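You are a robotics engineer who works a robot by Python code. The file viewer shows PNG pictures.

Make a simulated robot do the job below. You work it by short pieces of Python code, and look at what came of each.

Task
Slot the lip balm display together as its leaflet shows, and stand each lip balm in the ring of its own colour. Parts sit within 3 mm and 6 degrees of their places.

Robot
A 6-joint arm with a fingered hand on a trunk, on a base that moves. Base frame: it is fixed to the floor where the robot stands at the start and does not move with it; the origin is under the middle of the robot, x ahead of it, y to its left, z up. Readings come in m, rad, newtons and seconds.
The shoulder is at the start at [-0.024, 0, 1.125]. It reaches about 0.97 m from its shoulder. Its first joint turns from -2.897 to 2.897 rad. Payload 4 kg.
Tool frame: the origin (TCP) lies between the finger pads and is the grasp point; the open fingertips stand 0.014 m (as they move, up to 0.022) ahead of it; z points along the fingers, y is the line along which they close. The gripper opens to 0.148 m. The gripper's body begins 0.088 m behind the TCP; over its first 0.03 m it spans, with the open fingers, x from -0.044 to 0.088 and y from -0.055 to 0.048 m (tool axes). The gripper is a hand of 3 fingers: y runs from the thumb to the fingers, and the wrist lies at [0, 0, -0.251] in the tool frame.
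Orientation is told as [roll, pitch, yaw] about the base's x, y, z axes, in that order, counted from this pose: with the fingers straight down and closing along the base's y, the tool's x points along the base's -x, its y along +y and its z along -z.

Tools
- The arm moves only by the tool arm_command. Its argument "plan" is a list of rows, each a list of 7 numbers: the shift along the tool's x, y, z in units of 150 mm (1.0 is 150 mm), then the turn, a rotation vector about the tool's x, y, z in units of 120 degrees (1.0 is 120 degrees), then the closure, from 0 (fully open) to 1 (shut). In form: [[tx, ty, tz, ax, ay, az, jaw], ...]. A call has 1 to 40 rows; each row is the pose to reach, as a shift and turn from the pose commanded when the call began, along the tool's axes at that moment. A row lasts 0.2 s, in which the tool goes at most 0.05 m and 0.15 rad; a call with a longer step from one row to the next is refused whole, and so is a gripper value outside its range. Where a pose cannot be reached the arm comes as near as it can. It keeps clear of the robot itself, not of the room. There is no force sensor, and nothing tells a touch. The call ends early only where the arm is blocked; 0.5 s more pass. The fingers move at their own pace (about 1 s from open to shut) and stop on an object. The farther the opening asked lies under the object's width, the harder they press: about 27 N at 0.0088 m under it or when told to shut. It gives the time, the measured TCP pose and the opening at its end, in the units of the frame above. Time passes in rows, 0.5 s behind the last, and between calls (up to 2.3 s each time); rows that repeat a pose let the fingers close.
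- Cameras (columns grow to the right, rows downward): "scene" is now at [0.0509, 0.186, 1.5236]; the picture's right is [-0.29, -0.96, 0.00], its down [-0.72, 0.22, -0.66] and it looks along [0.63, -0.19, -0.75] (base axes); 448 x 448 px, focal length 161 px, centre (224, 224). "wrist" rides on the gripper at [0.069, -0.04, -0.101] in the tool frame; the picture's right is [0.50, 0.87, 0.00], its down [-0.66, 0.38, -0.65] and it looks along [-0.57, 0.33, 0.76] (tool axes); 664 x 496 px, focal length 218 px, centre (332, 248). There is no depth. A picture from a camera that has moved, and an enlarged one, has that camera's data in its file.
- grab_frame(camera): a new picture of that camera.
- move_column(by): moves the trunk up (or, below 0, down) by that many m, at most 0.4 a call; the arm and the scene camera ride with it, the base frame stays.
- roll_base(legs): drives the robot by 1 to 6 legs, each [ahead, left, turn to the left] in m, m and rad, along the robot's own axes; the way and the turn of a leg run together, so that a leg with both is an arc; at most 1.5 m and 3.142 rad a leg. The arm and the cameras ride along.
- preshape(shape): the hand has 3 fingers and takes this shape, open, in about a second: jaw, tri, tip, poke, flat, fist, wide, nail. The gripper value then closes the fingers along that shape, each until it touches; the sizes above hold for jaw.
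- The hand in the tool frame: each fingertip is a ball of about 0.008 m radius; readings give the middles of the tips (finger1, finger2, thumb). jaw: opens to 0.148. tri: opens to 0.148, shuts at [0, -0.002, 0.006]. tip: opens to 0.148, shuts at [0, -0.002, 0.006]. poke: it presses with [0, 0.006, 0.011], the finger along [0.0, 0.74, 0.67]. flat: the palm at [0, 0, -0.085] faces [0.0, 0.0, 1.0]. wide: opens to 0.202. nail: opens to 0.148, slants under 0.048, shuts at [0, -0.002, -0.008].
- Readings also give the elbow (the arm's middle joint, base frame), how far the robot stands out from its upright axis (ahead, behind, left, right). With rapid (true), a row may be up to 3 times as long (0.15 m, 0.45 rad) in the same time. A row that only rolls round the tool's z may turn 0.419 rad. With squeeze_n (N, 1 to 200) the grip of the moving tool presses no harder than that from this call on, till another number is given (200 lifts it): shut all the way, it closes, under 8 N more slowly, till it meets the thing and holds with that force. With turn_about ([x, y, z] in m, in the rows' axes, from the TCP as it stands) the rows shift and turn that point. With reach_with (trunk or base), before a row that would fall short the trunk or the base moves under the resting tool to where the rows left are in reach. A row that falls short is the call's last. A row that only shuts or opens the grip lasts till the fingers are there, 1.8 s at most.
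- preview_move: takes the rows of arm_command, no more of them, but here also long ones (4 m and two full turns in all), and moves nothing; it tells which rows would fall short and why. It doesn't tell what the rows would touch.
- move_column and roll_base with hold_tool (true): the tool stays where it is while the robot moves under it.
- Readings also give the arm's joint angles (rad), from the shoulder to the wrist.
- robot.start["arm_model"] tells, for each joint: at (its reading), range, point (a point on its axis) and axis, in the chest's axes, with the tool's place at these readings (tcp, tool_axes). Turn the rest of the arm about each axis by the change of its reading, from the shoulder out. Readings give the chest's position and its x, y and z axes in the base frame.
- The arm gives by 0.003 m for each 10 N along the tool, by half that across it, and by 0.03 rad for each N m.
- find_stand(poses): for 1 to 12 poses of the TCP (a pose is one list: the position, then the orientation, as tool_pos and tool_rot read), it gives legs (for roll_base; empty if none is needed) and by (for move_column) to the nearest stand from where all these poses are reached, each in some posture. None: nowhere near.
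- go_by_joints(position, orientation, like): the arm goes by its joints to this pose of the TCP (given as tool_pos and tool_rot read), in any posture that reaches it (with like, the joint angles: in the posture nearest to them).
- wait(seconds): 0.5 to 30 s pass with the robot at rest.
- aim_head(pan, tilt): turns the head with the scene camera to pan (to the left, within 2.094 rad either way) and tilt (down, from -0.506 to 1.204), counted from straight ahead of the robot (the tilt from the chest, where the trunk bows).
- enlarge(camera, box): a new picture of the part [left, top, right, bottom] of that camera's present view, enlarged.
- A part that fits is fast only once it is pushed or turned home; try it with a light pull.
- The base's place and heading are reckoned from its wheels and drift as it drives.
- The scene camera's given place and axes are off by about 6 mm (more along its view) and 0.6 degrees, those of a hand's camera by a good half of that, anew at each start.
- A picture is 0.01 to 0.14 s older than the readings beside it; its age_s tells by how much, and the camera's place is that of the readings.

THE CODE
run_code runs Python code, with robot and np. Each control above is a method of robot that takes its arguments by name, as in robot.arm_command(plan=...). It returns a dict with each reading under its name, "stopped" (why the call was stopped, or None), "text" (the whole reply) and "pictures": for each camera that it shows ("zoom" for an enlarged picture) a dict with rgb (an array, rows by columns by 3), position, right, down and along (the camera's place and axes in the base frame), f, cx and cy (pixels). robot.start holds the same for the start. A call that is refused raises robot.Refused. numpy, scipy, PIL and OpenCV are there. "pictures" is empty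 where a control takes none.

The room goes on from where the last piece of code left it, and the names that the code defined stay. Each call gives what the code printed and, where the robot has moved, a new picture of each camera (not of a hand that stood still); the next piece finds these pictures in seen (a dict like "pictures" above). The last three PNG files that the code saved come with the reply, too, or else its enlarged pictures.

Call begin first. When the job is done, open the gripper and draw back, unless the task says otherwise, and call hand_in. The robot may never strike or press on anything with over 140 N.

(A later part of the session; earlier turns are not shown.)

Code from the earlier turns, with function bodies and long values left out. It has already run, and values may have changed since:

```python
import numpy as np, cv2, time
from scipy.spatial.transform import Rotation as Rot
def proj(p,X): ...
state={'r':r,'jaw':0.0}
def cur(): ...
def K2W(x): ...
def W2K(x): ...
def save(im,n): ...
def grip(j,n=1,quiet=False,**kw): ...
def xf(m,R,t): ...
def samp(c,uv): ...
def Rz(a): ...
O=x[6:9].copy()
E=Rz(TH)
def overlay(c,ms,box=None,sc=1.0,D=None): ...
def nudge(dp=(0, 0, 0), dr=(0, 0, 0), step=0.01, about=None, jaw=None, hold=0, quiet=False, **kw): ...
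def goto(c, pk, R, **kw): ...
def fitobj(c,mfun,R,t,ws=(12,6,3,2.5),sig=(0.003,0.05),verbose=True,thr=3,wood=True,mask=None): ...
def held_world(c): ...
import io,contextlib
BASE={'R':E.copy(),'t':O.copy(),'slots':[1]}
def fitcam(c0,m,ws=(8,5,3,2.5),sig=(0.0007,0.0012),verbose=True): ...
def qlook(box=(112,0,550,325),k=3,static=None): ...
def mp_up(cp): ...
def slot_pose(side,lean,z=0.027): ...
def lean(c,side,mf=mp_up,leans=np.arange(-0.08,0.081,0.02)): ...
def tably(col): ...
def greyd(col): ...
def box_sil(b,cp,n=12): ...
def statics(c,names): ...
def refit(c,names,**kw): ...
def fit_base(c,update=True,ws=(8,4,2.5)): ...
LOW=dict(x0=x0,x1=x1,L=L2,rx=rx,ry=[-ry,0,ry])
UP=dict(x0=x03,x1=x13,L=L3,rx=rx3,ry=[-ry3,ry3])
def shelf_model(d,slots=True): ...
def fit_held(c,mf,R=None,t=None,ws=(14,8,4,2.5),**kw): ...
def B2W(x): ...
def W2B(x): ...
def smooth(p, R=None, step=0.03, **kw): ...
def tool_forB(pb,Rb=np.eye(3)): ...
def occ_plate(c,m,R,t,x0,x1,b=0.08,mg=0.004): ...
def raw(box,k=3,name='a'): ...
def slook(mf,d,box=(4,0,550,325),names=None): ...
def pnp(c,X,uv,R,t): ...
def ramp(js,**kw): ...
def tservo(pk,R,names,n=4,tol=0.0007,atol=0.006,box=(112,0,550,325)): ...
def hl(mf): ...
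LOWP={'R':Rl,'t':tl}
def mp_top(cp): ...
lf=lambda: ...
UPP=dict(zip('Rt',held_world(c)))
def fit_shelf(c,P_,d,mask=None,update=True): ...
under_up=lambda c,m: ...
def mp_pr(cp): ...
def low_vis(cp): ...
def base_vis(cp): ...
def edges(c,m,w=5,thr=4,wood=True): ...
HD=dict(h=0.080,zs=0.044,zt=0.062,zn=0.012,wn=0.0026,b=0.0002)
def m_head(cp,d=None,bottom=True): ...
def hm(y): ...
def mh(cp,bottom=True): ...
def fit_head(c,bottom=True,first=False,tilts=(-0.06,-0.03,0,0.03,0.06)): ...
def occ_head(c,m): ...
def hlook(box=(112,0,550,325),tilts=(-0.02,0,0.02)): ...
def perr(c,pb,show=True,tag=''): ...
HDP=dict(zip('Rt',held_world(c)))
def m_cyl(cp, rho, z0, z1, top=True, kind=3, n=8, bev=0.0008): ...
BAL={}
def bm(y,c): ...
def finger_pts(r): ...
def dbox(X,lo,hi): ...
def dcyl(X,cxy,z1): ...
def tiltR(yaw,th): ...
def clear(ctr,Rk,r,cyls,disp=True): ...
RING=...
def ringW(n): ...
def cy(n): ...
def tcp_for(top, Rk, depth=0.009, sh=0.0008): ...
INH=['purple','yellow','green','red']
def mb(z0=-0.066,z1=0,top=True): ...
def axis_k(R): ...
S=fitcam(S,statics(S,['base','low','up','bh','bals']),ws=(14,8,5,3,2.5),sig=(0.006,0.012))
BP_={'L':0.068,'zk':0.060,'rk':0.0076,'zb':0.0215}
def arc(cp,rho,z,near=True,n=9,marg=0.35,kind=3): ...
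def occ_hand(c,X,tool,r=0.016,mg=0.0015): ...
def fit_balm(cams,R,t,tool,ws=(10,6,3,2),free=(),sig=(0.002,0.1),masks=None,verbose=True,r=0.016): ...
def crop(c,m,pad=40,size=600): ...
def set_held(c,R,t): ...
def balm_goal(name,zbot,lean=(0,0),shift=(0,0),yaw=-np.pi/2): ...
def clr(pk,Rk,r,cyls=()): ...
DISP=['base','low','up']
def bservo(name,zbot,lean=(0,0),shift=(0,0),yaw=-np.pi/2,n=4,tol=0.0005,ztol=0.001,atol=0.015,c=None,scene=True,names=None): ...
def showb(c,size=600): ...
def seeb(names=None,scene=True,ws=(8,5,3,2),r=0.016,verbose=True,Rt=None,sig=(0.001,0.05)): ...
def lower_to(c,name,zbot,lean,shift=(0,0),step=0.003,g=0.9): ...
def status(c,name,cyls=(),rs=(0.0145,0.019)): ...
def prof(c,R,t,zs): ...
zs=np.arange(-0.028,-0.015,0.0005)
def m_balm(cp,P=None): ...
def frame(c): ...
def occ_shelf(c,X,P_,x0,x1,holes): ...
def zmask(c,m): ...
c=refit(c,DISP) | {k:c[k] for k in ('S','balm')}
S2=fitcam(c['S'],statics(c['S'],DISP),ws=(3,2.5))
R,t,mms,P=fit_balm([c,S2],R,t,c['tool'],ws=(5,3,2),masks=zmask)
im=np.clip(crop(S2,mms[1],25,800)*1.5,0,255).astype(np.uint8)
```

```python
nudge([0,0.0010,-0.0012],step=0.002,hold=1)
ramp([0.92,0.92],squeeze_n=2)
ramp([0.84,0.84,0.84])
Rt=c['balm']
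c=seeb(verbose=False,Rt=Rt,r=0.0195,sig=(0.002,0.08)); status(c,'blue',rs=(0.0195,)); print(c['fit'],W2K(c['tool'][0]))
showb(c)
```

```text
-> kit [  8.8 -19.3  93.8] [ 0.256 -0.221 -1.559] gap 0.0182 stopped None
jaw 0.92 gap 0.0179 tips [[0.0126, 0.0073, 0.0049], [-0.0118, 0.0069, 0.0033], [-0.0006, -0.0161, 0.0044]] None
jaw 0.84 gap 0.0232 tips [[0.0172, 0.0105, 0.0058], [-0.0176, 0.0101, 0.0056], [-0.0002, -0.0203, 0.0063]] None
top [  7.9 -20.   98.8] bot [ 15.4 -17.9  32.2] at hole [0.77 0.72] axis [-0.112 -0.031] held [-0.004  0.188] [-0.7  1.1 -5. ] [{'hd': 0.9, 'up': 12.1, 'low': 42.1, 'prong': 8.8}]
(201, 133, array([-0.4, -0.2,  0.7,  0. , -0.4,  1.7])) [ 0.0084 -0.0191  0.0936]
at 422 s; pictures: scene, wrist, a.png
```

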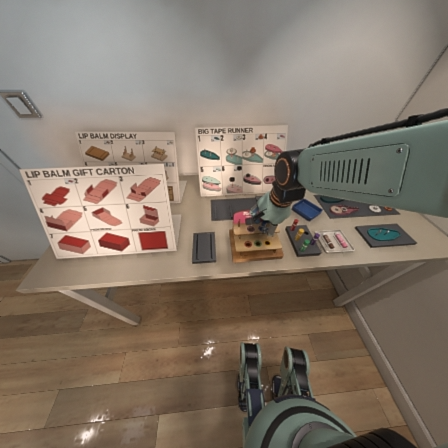

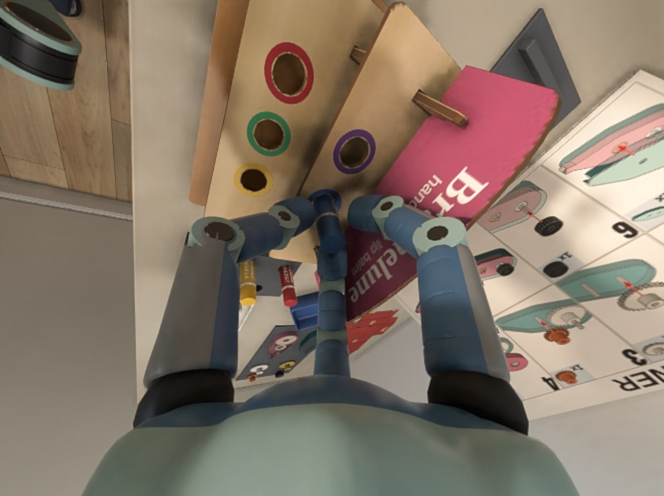

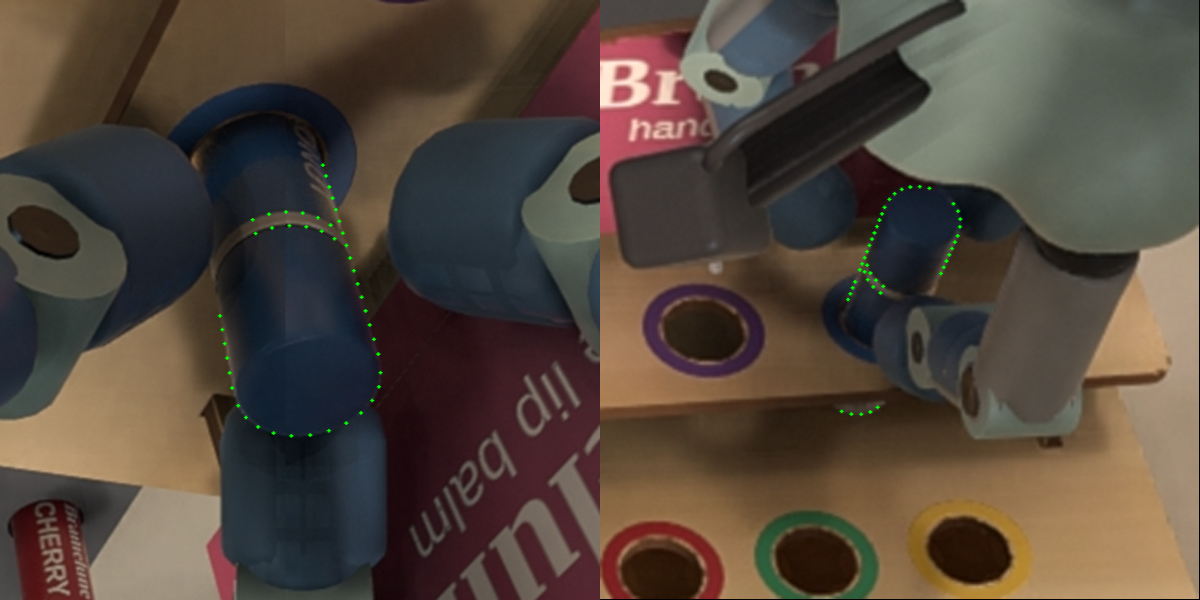

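```python
def ctr_of(c): return W2K(c['tool'][0]+0.006*c['tool'][1][:,2])
def ctr_to(c,ck,Rk,step=0.003,g=1.0):
    p,Rt=c['tool']; dr=E.T@Rot.from_matrix(E@Rk@Rt.T).as_rotvec(); dr=np.where(np.abs(dr)>0.01,dr,0)
    p0,Rc=cur()
    return nudge(g*(np.array(ck)-ctr_of(c)),dr,step=step,about=p0+0.006*Rc[:,2],hold=2,quiet=True)
def seef(c,name,r,cyls=()):
    c=seeb(verbose=False,Rt=c['balm'],r=r,sig=(0.002,0.08)); status(c,name,cyls,rs=(r,)); print('   ctr',(ctr_of(c)*1000).round(1),'tilt',round(float(np.arccos(-(E.T@c['tool'][1])[2,2])),3),c['fit'][:2]); return c
p0,Rc=cur()
for i in range(2):
    p0,Rc=cur(); nudge([-0.0003,0,0.0005],[0,-0.07,0],about=p0+0.006*Rc[:,2],step=0.002,hold=1,quiet=True)
c=seef(c,'blue',0.0203)
ctr_to(c,[0.0112,-0.0195,0.0895],tiltR(-np.pi/2,0.44))
c=seef(c,'blue',0.0203)
showb(c)
```

```text
top [  8.  -19.8  98.7] bot [ 15.6 -18.2  32.2] at hole [0.89 0.63] axis [-0.114 -0.024] held [0.007 0.321] [-0.6  4.1 -2.8] [{'hd': 6.7, 'up': 10.4, 'low': 40.3, 'prong': 11.0}]
   ctr [  8.  -18.9  89. ] tilt 0.442 (208, 129)
top [  8.1 -20.   98.7] bot [ 15.4 -17.9  32.2] at hole [0.81 0.72] axis [-0.11 -0.03] held [-0.031  0.324] [-0.7  0.6 -3.7] [{'hd': 3.1, 'up': 11.0, 'low': 41.0, 'prong': 10.0}]
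   ctr [ 11.6 -19.2  89.7] tilt 0.441 (205, 129)
at 424 s; pictures: scene, wrist, a.png
```

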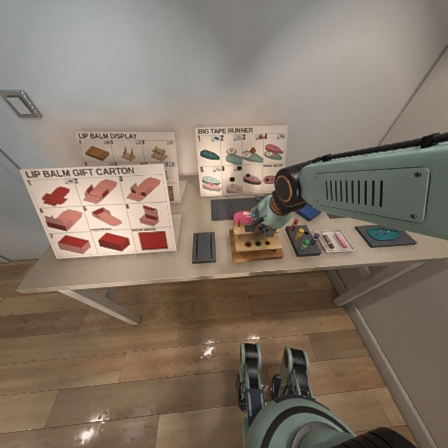

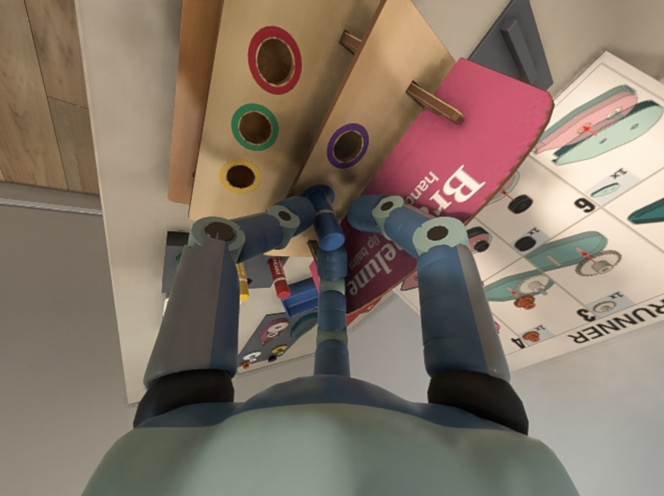

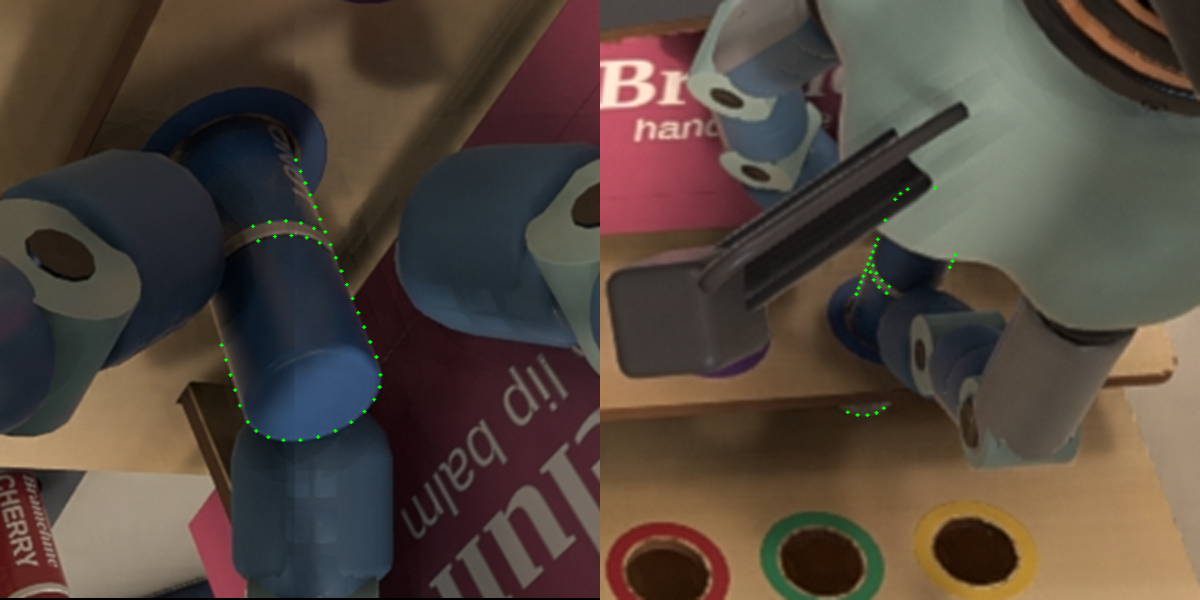

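```python
ramp([0.865,0.865,0.865],squeeze_n=1.5)
c=seef(c,'blue',0.018)
showb(c)
```

```text
jaw 0.865 gap 0.0181 tips [[0.0164, 0.0094, 0.0054], [-0.0162, 0.0085, 0.0066], [0.0002, -0.0187, 0.0058]] None
top [ 10.4 -18.8  98.9] bot [ 16.6 -19.4  32.2] at hole [2.47 0.28] axis [-0.094  0.009] held [0.008 0.34 ] [ 0.3  2.9 -3. ] [{'hd': 4.2, 'up': 11.8, 'low': 41.8, 'prong': 11.8}]
   ctr [ 11.6 -19.2  89.5] tilt 0.441 (209, 132)
at 425 s; pictures: scene, wrist, a.png
```

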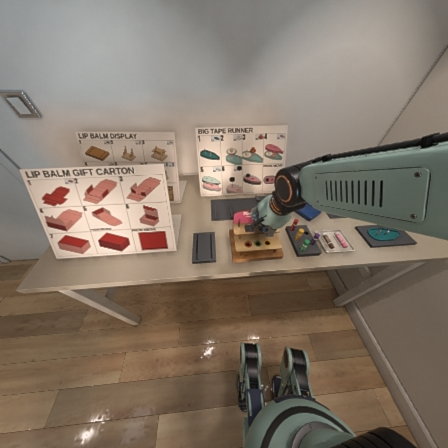

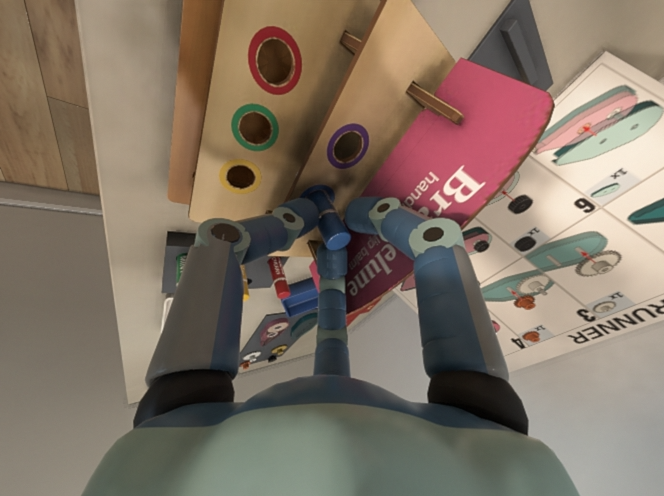

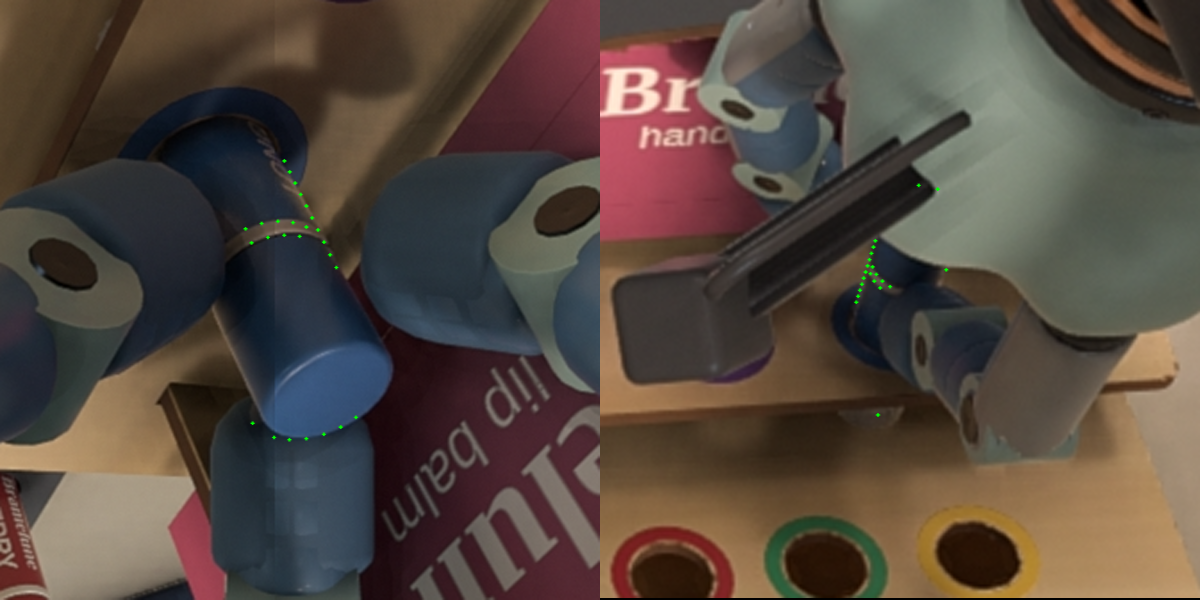

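```python
def refb(c,name,r,x0=(0,0),zf=None,cams=None):
    zf=RING[name][2] if zf is None else zf
    h=W2K(ringW(name)); t=K2W([h[0]+x0[0],h[1]+x0[1],zf+0.0675])
    R,t,mms,P=fit_balm(cams or [c,c['S']],E.copy(),t,c['tool'],ws=(12,8,5,3,2),masks=zmask,r=r,sig=(np.array([0.003,0.003,0.0007]),0.08))
    c['balm']=(R,t); c['mms']=mms; return c
c=refb(c,'blue',0.018,(0.002,0)); showb(c)
```

```text
balm top [ 12.45 -18.86  98.55] bot [ 12.66 -18.61  31.55] axis [-0.003 -0.004  1.   ] [(37, 34), (22, 21)] sd [0.15 0.1  0.11 3.3  3.78] {}
at 425 s; pictures: a.png
```

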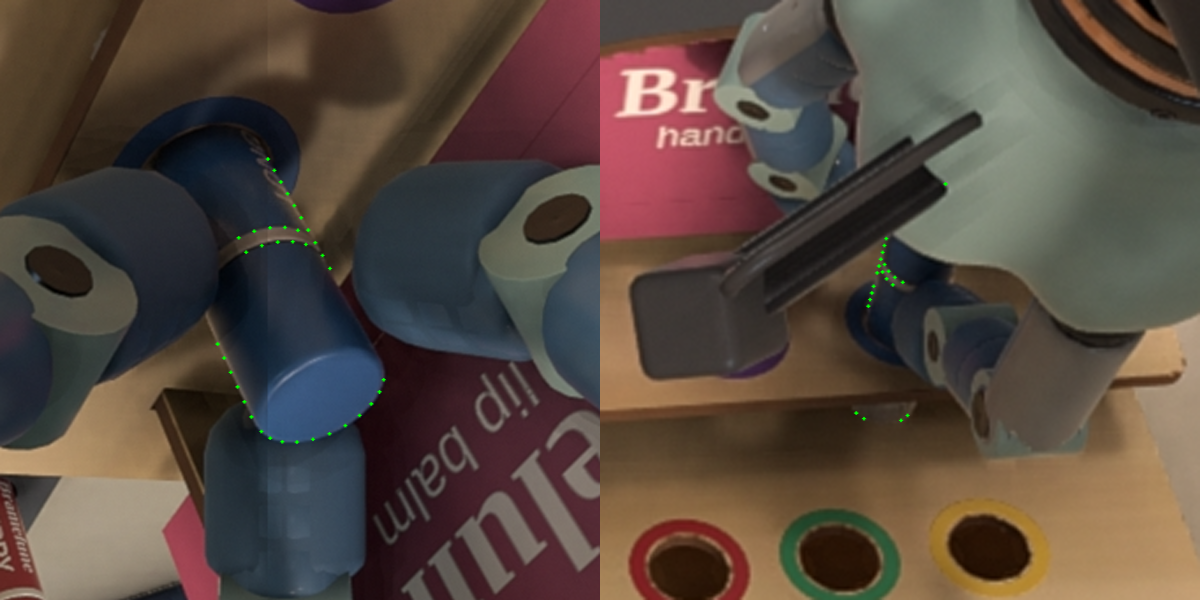

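```python
ramp([0.83,0.83,0.83])
nudge([-0.0003,0.0004,0.012],step=0.004,quiet=True)
nudge([0,0,0.016],step=0.005,quiet=True)
nudge([-0.03,0,0.045],step=0.012,hold=2)
c=seeb(verbose=False,Rt=c['balm'],r=0.021); status(c,'blue')
cb=frame(c)
def fit_head(c,update=False):
    R,t,mm=fitobj(c,lambda cp:m_head(cp,HD),HDP['R'],HDP['t'],ws=(8,4,2.5),sig=(np.array([0.002,0.002,0.001]),0.03),wood=False,verbose=False)
    print('header',(W2B(t)*1000).round(2),'up',(BASE['R'].T@R[:,2]).round(4),'moved',((t-HDP['t'])@E*1000).round(2),len(mm))
    return mm
mh=fit_head(cb)
save(overlay(c,[c['mm'],c['mms'][0],mh]),'a')
```

```text
jaw 0.83 gap 0.0236 tips [[0.0172, 0.0105, 0.006], [-0.0179, 0.0096, 0.0053], [0.0001, -0.0211, 0.0067]] None
-> kit [-17.9 -18.9 169.4] [ 0.343 -0.346 -1.537] gap 0.0236 stopped None
top [ 12.2 -18.8  98.8] bot [ 12.4 -18.5  31.8] at hole [0.69 0.84] axis [-0.003 -0.004] held [-0.005  0.422] [ 0.2 -1.4 76.1] [{'hd': 44.4, 'up': 89.0, 'low': 116.7, 'prong': 73.1}, {'hd': 43.3, 'up': 88.1, 'low': 114.8, 'prong': 71.8}]
cam (41, 37, array([ 0.1,  0.3,  0.2,  0.2,  1.3, -1. ]))
shelf [22.79 -0.2  30.57] [ 0.7 -2.   1.5] 118
shelf [35.63  0.05 60.61] [ 0.1  2.  -3.9] 90
header [35.58 -0.34 70.59] up [0.0008 0.0017 1.    ] moved [ 0.37 -0.1  -0.4 ] 80
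at 430 s; pictures: scene, wrist, a.png
```

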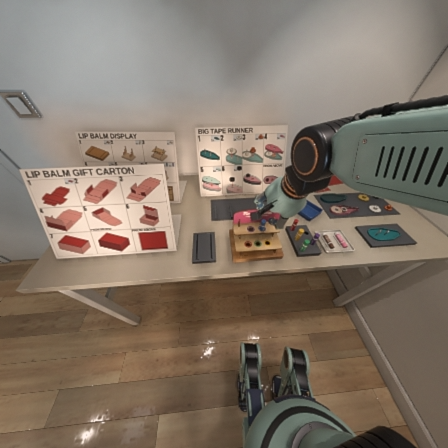

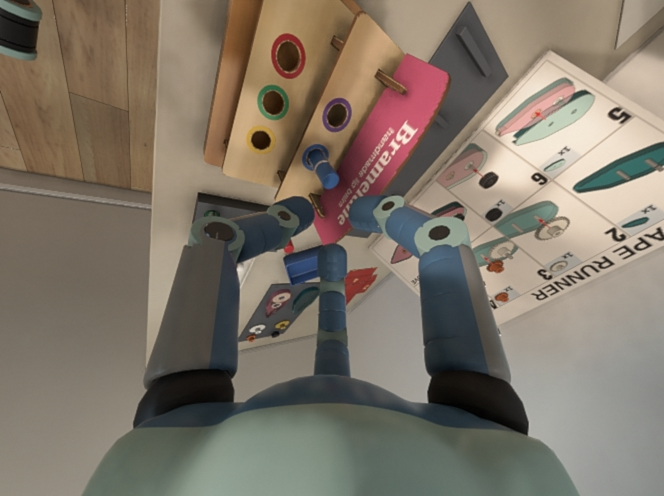

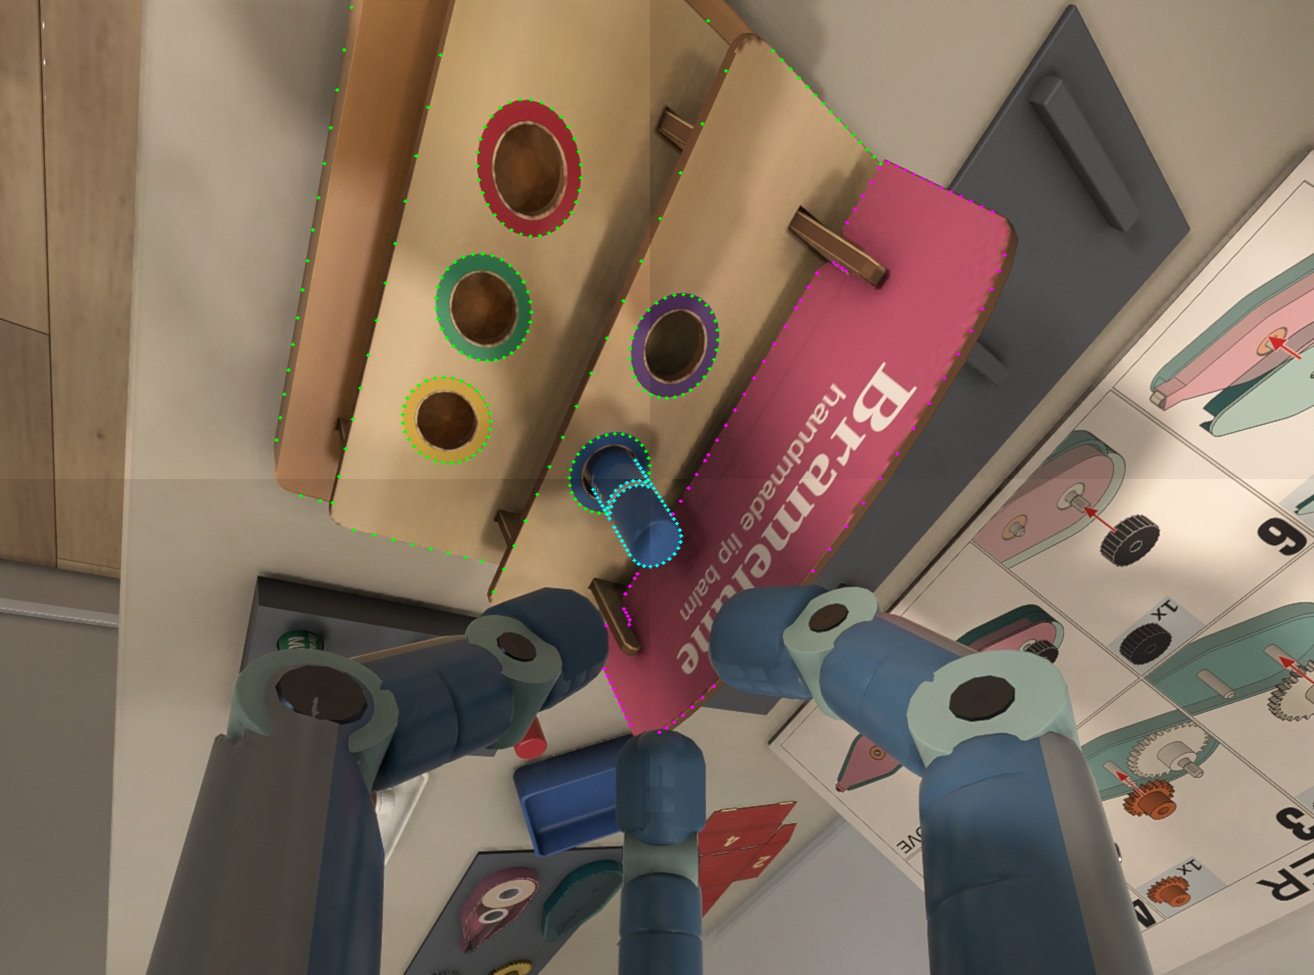

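```python
fit_shelf(cb,UPP,UP); UPP['t'][2]=O[2]+0.0608
UPP['t']=UPP['t']-BASE['R']@[0.0003,0,0]
PLACED={'blue':W2K(c['balm'][1])}
def approach(name,yaw,tilt,depth=0.009):
    Rk=tiltR(yaw,tilt); pk=tcp_for(BAL[name],Rk,depth,sh=0.0)
    print(clr(pk,Rk,0.026,[BAL[n] for n in INH]))
    smooth(K2W([-0.03,-0.12,0.17]),E@Rk)
    grip(0.76,2,squeeze_n=4,quiet=True)
    smooth(K2W(pk+[0,0,0.04]),E@Rk)
    c=tservo(pk+[0,0,0.026],E@Rk,['bh','bals'],n=3,tol=0.001)
    goto(c,pk,E@Rk,step=0.006,hold=2)
    c=tservo(pk,E@Rk,['bh','bals'],n=3,tol=0.0007)
    save(overlay(c,[c['mm']]),'a'); return c
c=approach('purple',-np.pi/2+0.1,0.40)
```

```text
shelf [35.63  0.05 60.61] [ 0.1  2.  -3.9] 90
{'hd': 84.0, 'up': 77.0, 'low': 91.7, 'prong': 96.0, 'c0': 6.9, 'c1': 9.7, 'c2': 19.7, 'c3': 49.9}
-> kit [ -32.7 -119.   168.1] [ 0.328 -0.29  -1.453] gap 0.0236 stopped None
-> kit [ -25.  -213.2   91.4] [ 0.322 -0.295 -1.45 ] gap 0.0344 stopped None
0 err [ 1.25 -2.68 16.38] [-2.2  2.  -0.7] (156, 135)
1 err [-0.67  0.61 -0.26] [-2.1  1.1 -0.9] (148, 123)
-> kit [ -26.4 -210.3   49.2] [ 0.322 -0.295 -1.45 ] gap 0.0344 stopped None
0 err [-0.78  0.38 -0.14] [-1.1  1.5 -1.3] (125, 96)
1 err [ 0.32  0.26 -0.18] [-2.6  1.6 -1.1] (125, 98)
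at 438 s; pictures: scene, wrist, a.png
```

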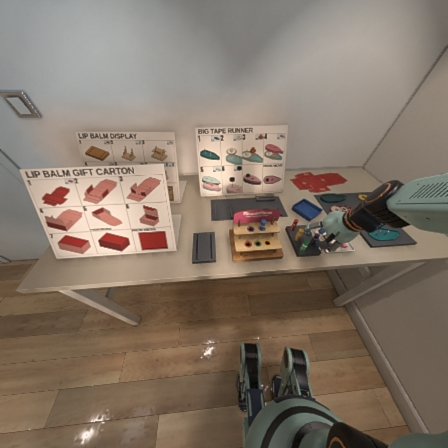

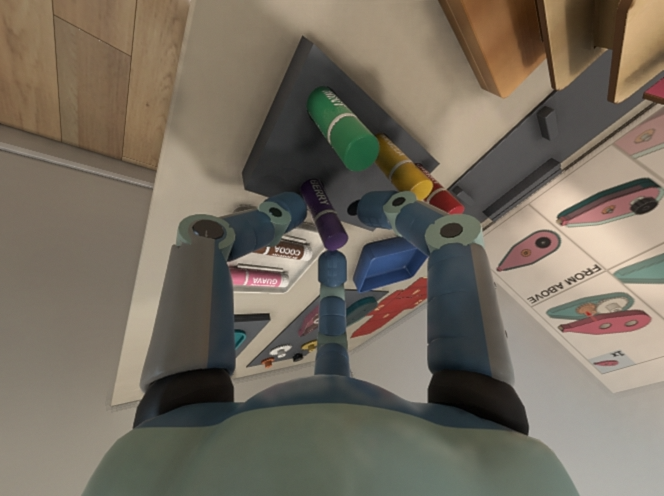

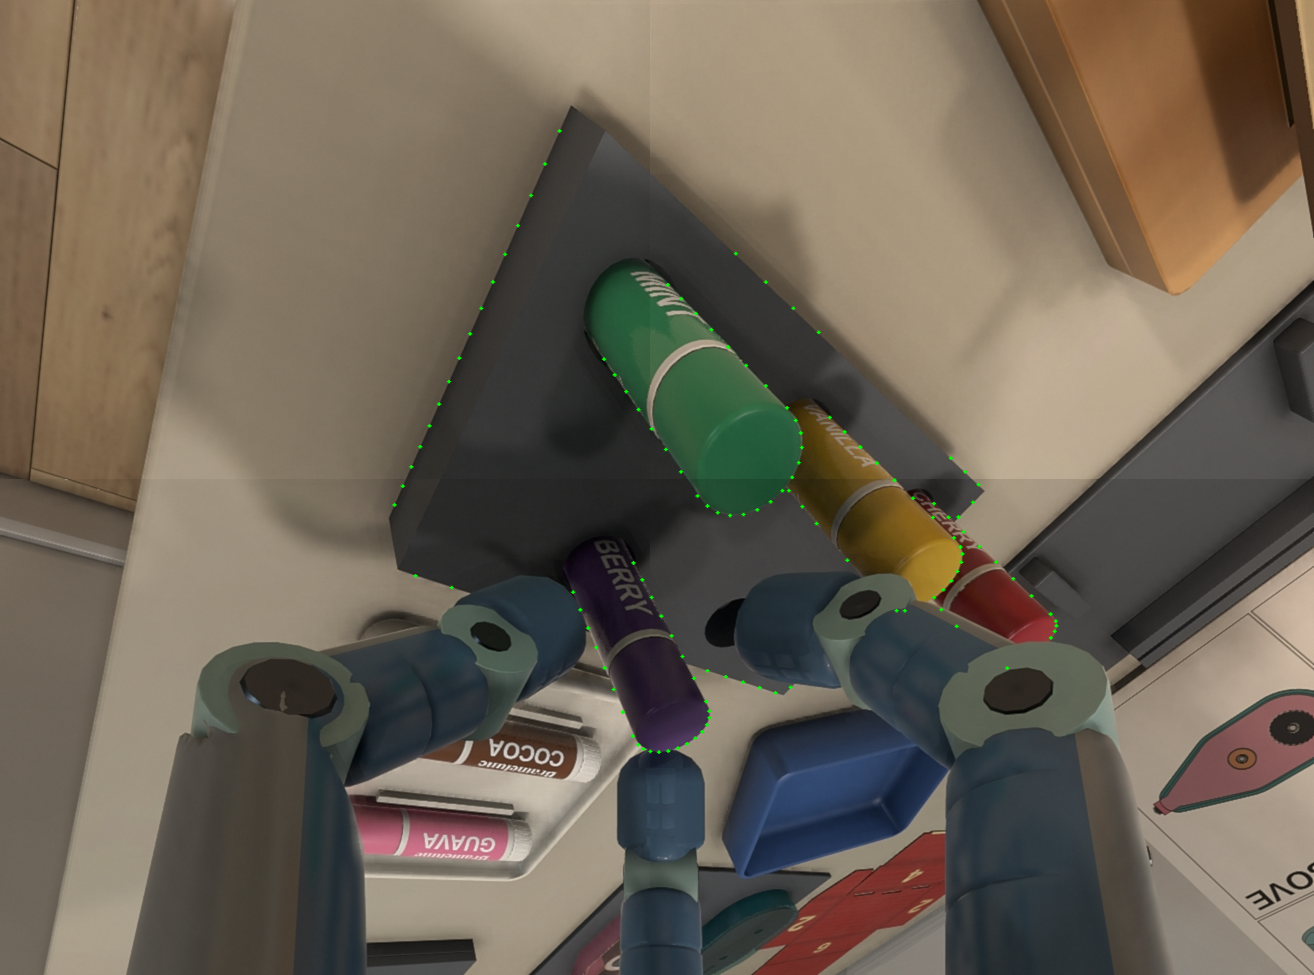

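```python
def take(name,sq=4):
    global INH
    ramp([0.79,0.82,0.84,0.86,0.875,0.89,0.905,0.92,0.92,0.92],squeeze_n=sq)
    INH=[n for n in INH if n!=name]
    st=['bh']+(['bals'] if INH else [])
    c=qlook(box=(222,0,550,325),static=st)
    R,t,mms,P=fit_balm([c],E.copy(),K2W(BAL[name]),c['tool'],ws=(10,6,3,2),masks=lambda c,m:m[:,2]-O[2]>0.002); set_held(c,R,t)
    nudge([0,0,0.011],step=0.003,quiet=True); nudge([0,0,0.012],step=0.004,hold=1,quiet=True)
    c=qlook(box=(222,0,550,325),static=st); R,t=held_world(c)
    R,t,mms,P=fit_balm([c],R,t,c['tool'],ws=(14,10,6,3,2)); set_held(c,R,t)
    im=crop(c,mms[0],60)
    nudge([0,0,0.080],step=0.015,hold=2)
    c=qlook(box=(112,0,550,325),static=st+['base']); R,t=held_world(c)
    R,t,mms,P=fit_balm([c],R,t,c['tool'],ws=(14,10,6,3,2)); set_held(c,R,t)
    save(np.hstack([im,crop(c,mms[0],60)]),'a'); return c
c=take('purple')
```

```text
jaw 0.92 gap 0.0193 tips [[0.013, 0.0081, 0.004], [-0.0119, 0.0072, 0.0045], [0.0001, -0.016, 0.005]] None
balm top [ -24.77 -208.28   52.62] bot [ -23.58 -209.02  -14.37] axis [-0.018  0.011  1.   ] [(38, 32)] sd [ 0.34  0.18  0.18 10.67 15.84] {}
   in tool top [ 0.73  2.93 -3.62] axis [ 0.01   0.372 -0.928]
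balm top [ -25.04 -208.5    75.65] bot [ -19.54 -207.72    8.88] axis [-0.082 -0.012  0.997] [(64, 56)] sd [0.18 0.09 0.15 1.43 1.65] {}
   in tool top [ 0.53  2.47 -3.58] axis [-0.006  0.309 -0.951]
-> kit [ -25.9 -211.3  150.7] [ 0.322 -0.295 -1.45 ] gap 0.0193 stopped None
balm top [ -25.52 -209.8   155.21] bot [ -20.09 -208.7    88.44] axis [-0.081 -0.016  0.997] [(57, 55)] sd [0.18 0.09 0.14 1.44 1.7 ] {}
   in tool top [ 0.6   2.68 -3.54] axis [-0.01   0.309 -0.951]
at 446 s; pictures: scene, wrist, a.png
```

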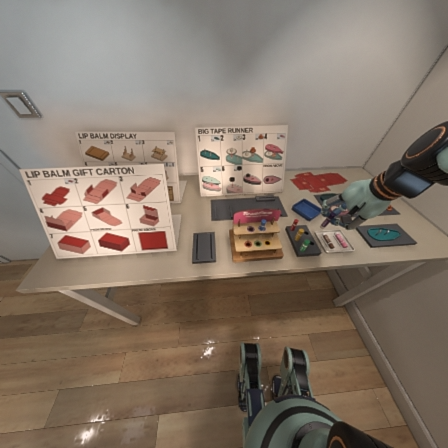

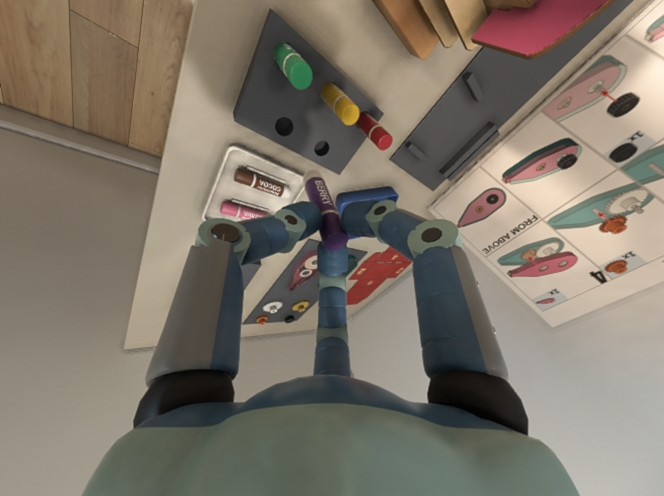

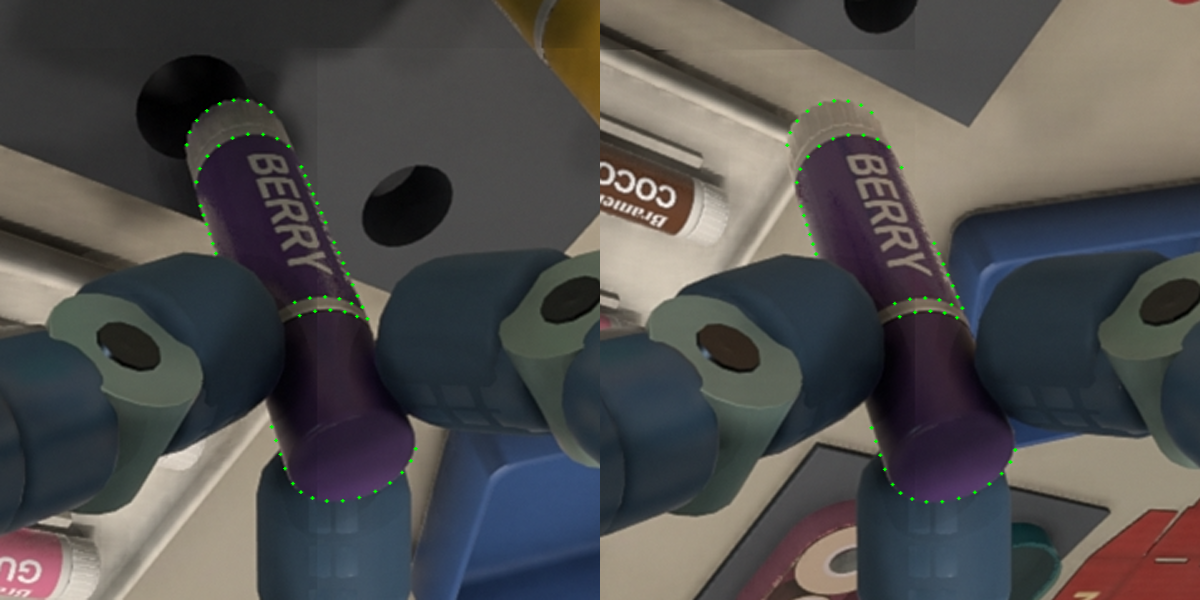

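```python
LEAN=(-0.03,0)
cyl=[PLACED['blue']]
pk,Rk,bot,a=balm_goal('purple',0.031,LEAN); print(clr(pk,Rk,0.0155,cyl),clr(pk,Rk,0.0205,cyl))
pk,Rk,bot,a=balm_goal('purple',0.080,LEAN)
smooth(K2W([-0.025,-0.12,0.178]),E@Rk,step=0.025)
smooth(K2W([-0.01,0.02,0.175]),E@Rk,step=0.025)
smooth(K2W(pk),E@Rk,step=0.01)
c=seeb(ws=(12,8,5,3,2))
c=bservo('purple',0.072,LEAN,n=3,tol=0.001,c=c)
c=bservo('purple',0.0635,LEAN,n=4,tol=0.0005,atol=0.025,c=c)
status(c,'purple',cyl)
showb(c)
```

```text
{'hd': 2.7, 'up': 12.9, 'low': 42.9, 'prong': 11.0, 'c0': 3.3} {'hd': 1.6, 'up': 11.2, 'low': 41.2, 'prong': 7.5, 'c0': 1.1}
-> kit [ -24.  -119.5  180.3] [ 0.269 -0.28  -1.547] gap 0.0192 stopped None
-> kit [-11.6  20.2 173.5] [ 0.262 -0.277 -1.557] gap 0.0188 stopped None
-> kit [  9.   19.4 141.5] [ 0.262 -0.273 -1.55 ] gap 0.0188 stopped None
balm top [  9.04  21.57 144.92] bot [11.86 21.83 77.98] axis [-0.042 -0.004  0.999] [(65, 57), (55, 54)] sd [0.11 0.07 0.09 1.13 1.34] {}
   in tool top [ 0.95  2.51 -3.39] axis [-0.013  0.296 -0.955]
   cam (233, 188, array([-0. ,  0.3,  0.9, -1.6, -0.4,  1. ]))
0 bot [11.9 21.8 78. ] err [0.53 1.1 ] 5.98 axis [-0.042 -0.004] ang [  4. -12.   2.] held [-0.013  0.296] (233, 188)
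1 bot [12.7 21.7 72.5] err [1.22 0.97] 0.47 axis [-0.034 -0.006] ang [ 6. -4.  2.] held [-0.015  0.294] (225, 178)
2 bot [11.9 18.8 73.5] err [ 0.41 -1.89] 1.46 axis [-0.042  0.031] ang [-31. -12.   1.] held [0.022 0.287] (227, 170)
0 bot [11.9 18.8 73.5] err [ 0.41 -1.89] 9.96 axis [-0.042  0.031] ang [-31. -12.   1.] held [0.022 0.287] (227, 170)
1 bot [14.  19.7 63.9] err [ 2.27 -1.06] 0.36 axis [-0.087  0.002] ang [ -2. -57.  -1.] held [0.016 0.244] (228, 164)
2 bot [12.7 22.7 63.4] err [0.96 1.97] -0.12 axis [-0.024 -0.029] ang [29.  6.  1.] held [-0.012  0.254] (224, 162)
3 bot [11.7 21.  64.2] err [-0.03  0.31] 0.72 axis [-0.025 -0.006] ang [6. 5. 0.] held [-0.015  0.253] (224, 175)
top [ 10.   20.6 131.2] bot [11.7 21.  64.2] at hole [-0.06  0.34] axis [-0.025 -0.006] held [-0.015  0.253] [ 0.5  1.9 -3.4] [{'hd': 5.4, 'up': 47.6, 'low': 77.6, 'prong': 28.6, 'c0': 22.3}, {'hd': 3.6, 'up': 46.4, 'low': 76.4, 'prong': 26.1, 'c0': 21.0}]
at 457 s; pictures: scene, wrist, a.png
```

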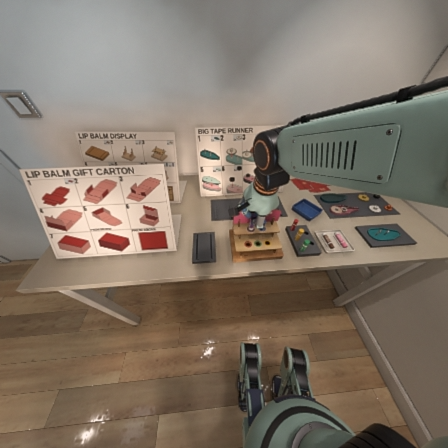

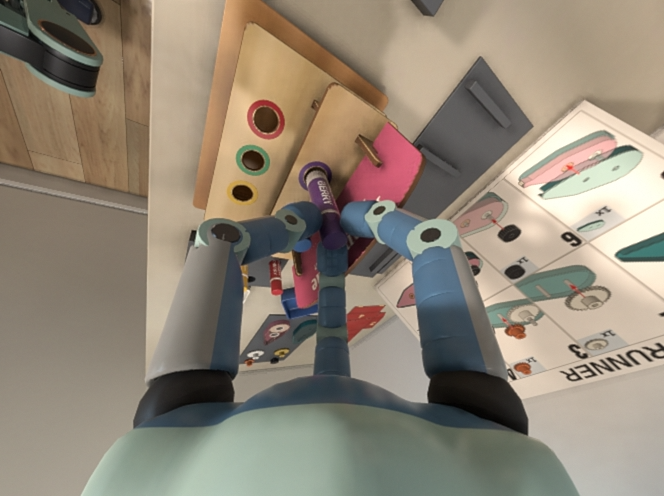

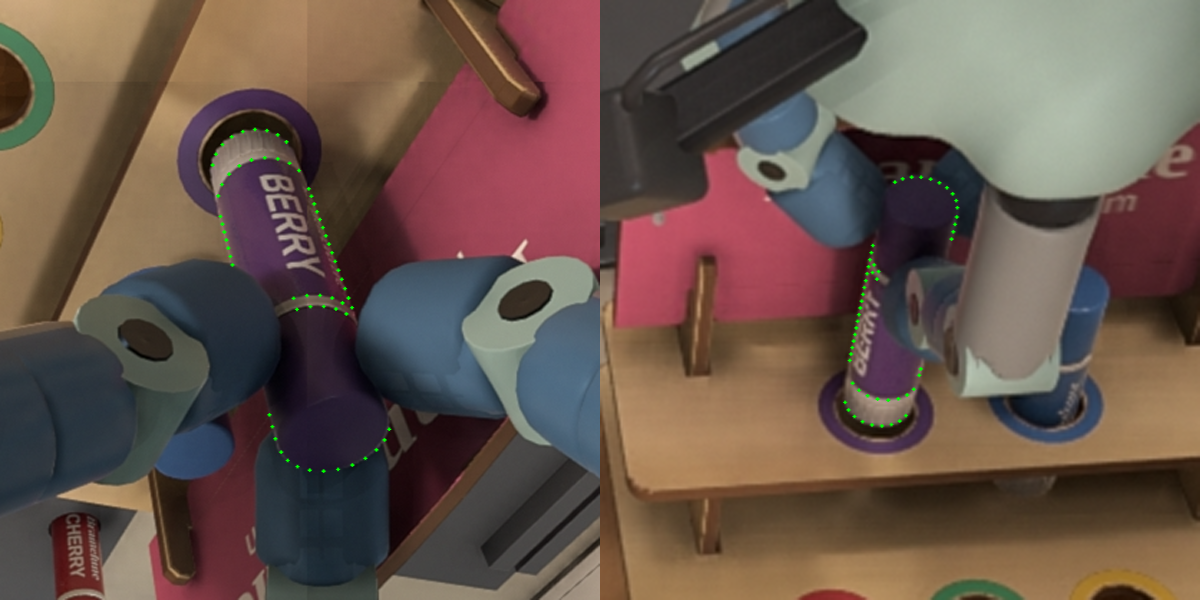

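```python
nudge([0.0002,-0.0002,-0.0075],step=0.0025,hold=2,quiet=True)
c=seeb(verbose=False); status(c,'purple',cyl)
R,t=c['balm']
if W2K(t)[2]<0.1255:
    hw=ringW('purple')-[0,0,0.002]
    nudge([0,0,-0.002],[0,-0.055,0],about=cur()[0]+(hw-c['tool'][0]),step=0.0015,hold=2,quiet=True)
    c=seeb(verbose=False); status(c,'purple',cyl)
showb(c)
```

```text
top [  9.5  20.3 122.4] bot [11.5 20.3 55.4] at hole [-0.47 -0.47] axis [-0.03   0.001] held [-0.009  0.247] [ 0.9  1.8 -3.8] [{'hd': 4.8, 'up': 38.5, 'low': 68.5, 'prong': 23.5, 'c0': 15.1}, {'hd': 3.5, 'up': 37.3, 'low': 67.3, 'prong': 20.2, 'c0': 13.3}]
top [  6.3  20.8 120.9] bot [11.9 20.2 54.1] at hole [-0.41 -0.51] axis [-0.083  0.009] held [-0.004  0.25 ] [ 0.9  1.7 -3.7] [{'hd': 8.6, 'up': 36.4, 'low': 66.4, 'prong': 23.5, 'c0': 14.4}, {'hd': 7.2, 'up': 35.0, 'low': 64.9, 'prong': 20.2, 'c0': 12.4}]
at 459 s; pictures: scene, wrist, a.png
```

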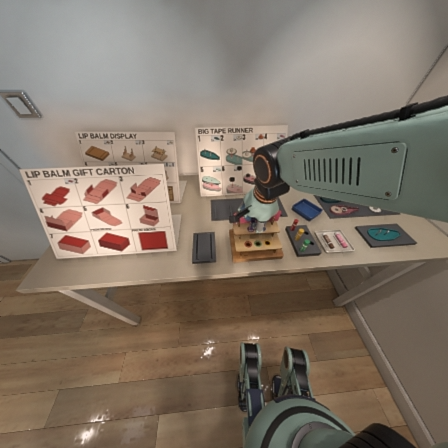

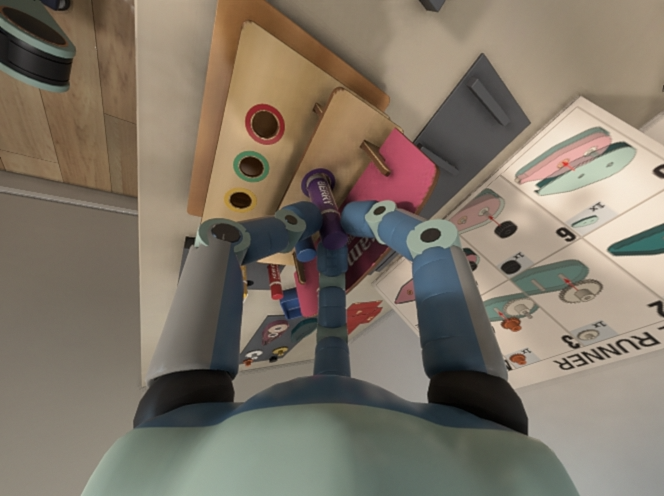

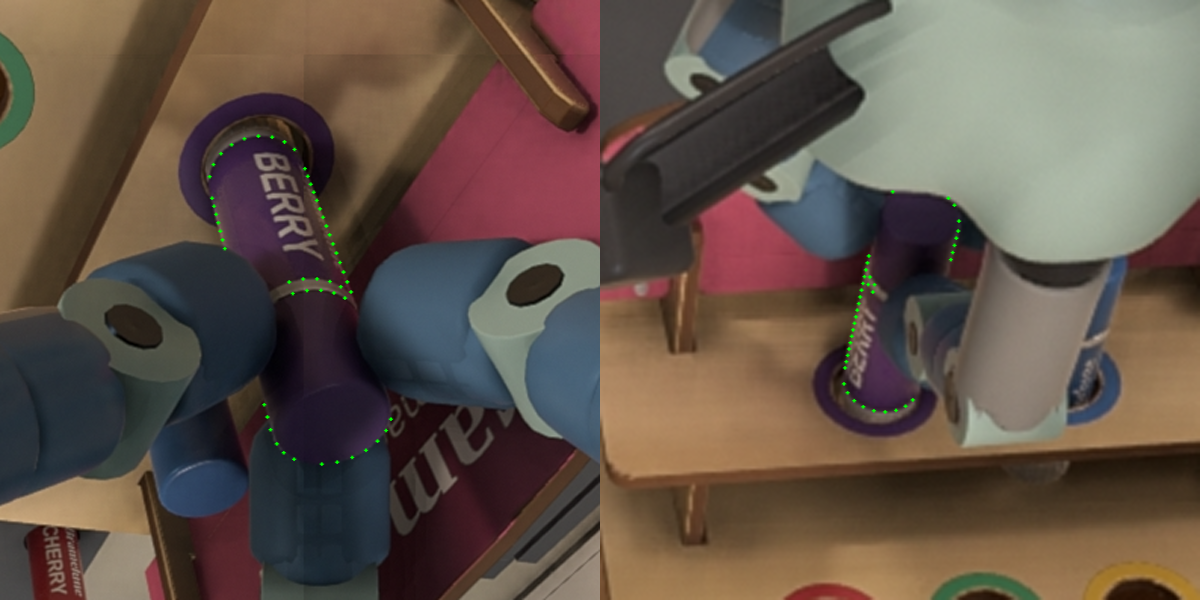

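```python
for zb in (0.044,0.036,0.0322):
    lower_to(c,'purple',zb,(-0.08,0),(-0.0004,0),step=0.0025,g=0.8)
    c=seeb(verbose=False); status(c,'purple',cyl,rs=(0.0155,0.0195))
showb(c)
```

```text
top [  7.1  20.3 110.6] bot [13.8 21.1 43.9] at hole [0.39 0.21] axis [-0.1   -0.013] held [-0.026  0.232] [ 1.1  1.7 -3.5] [{'hd': 6.6, 'up': 26.0, 'low': 56.0, 'prong': 18.4, 'c0': 8.1}, {'hd': 5.4, 'up': 24.7, 'low': 54.7, 'prong': 15.3, 'c0': 5.9}]
top [  8.2  20.9 102.9] bot [13.9 20.5 36.2] at hole [ 0.11 -0.07] axis [-0.085  0.005] held [-0.008  0.245] [ 0.7  1.7 -3.2] [{'hd': 4.6, 'up': 18.6, 'low': 48.6, 'prong': 14.0, 'c0': 5.6}, {'hd': 3.6, 'up': 17.3, 'low': 47.3, 'prong': 11.1, 'c0': 3.7}]
top [ 8.2 20.4 99.3] bot [14.4 20.4 32.6] at hole [ 0.04 -0.34] axis [-0.092  0.001] held [-0.011  0.238] [ 0.7  1.7 -3.2] [{'hd': 4.4, 'up': 15.0, 'low': 45.0, 'prong': 12.8, 'c0': 3.5}, {'hd': 3.3, 'up': 13.7, 'low': 43.7, 'prong': 10.1, 'c0': 1.7}]
at 463 s; pictures: scene, wrist, a.png
```

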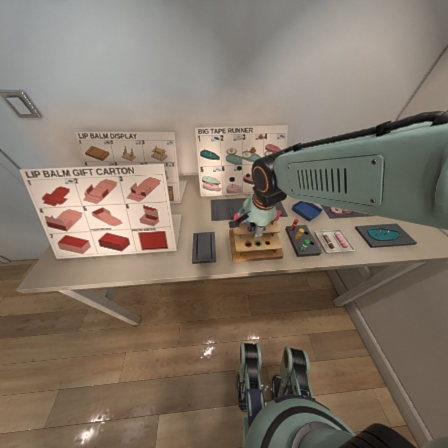

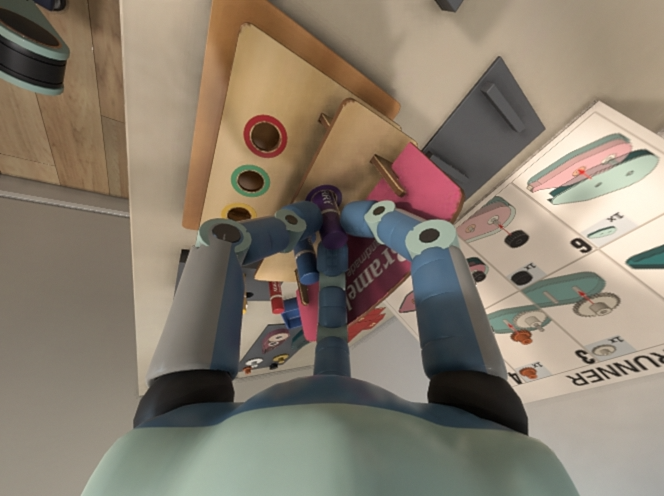

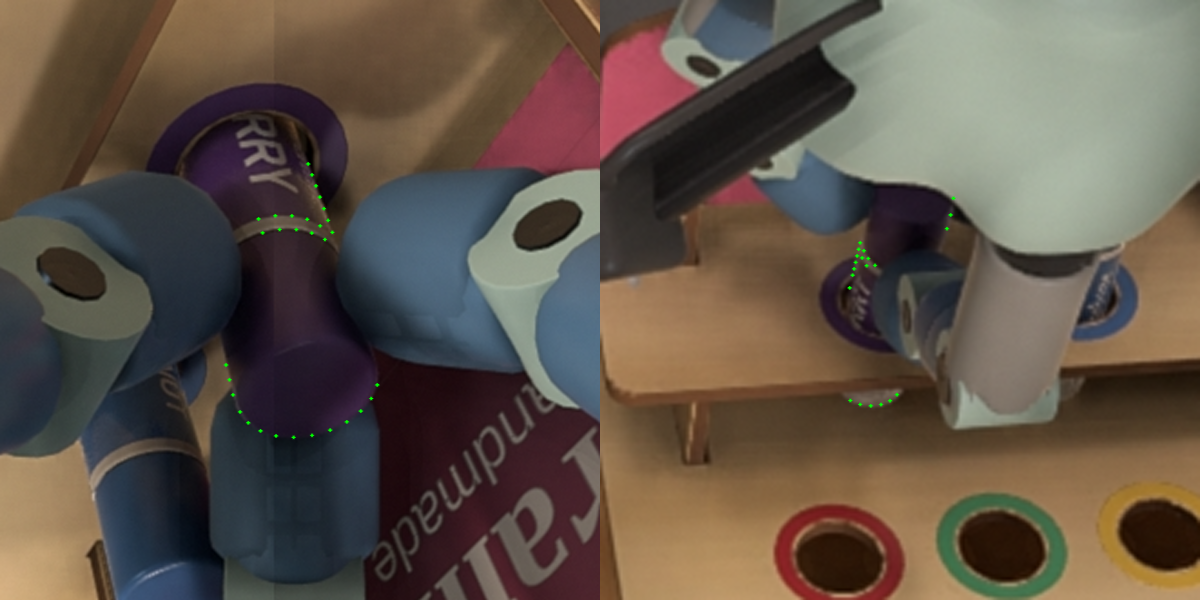

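```python
ramp([0.92],squeeze_n=2)
ramp([0.85,0.85,0.85])
c=seeb(verbose=False,Rt=c['balm'],r=0.0192,sig=(0.002,0.08))
c=refb(c,'purple',0.0192,(-0.001,0)); status(c,'purple',cyl,rs=(0.0192,)); print((ctr_of(c)*1000).round(1))
showb(c)
```

```text
jaw 0.92 gap 0.0199 tips [[0.0128, 0.0073, 0.0049], [-0.0118, 0.0065, 0.0051], [0.0002, -0.016, 0.0045]] None
jaw 0.85 gap 0.0211 tips [[0.0156, 0.009, 0.0062], [-0.0164, 0.0095, 0.0065], [-0.0001, -0.0179, 0.0053]] None
balm top [ 9.56 20.83 99.07] bot [14.37 20.71 32.24] axis [-0.072  0.002  0.997] [(42, 34), (29, 29)] sd [0.13 0.09 0.12 2.94 2.44] {}
top [ 9.6 20.8 99.1] bot [14.4 20.7 32.2] at hole [0.56 0.03] axis [-0.072  0.002] held [-0.007  0.256] [ 1.7  2.7 -3.2] [{'hd': 3.3, 'up': 13.5, 'low': 43.5, 'prong': 10.4, 'c0': 1.5}]
[ 9.7 19.2 89.8]
at 465 s; pictures: scene, wrist, a.png
```

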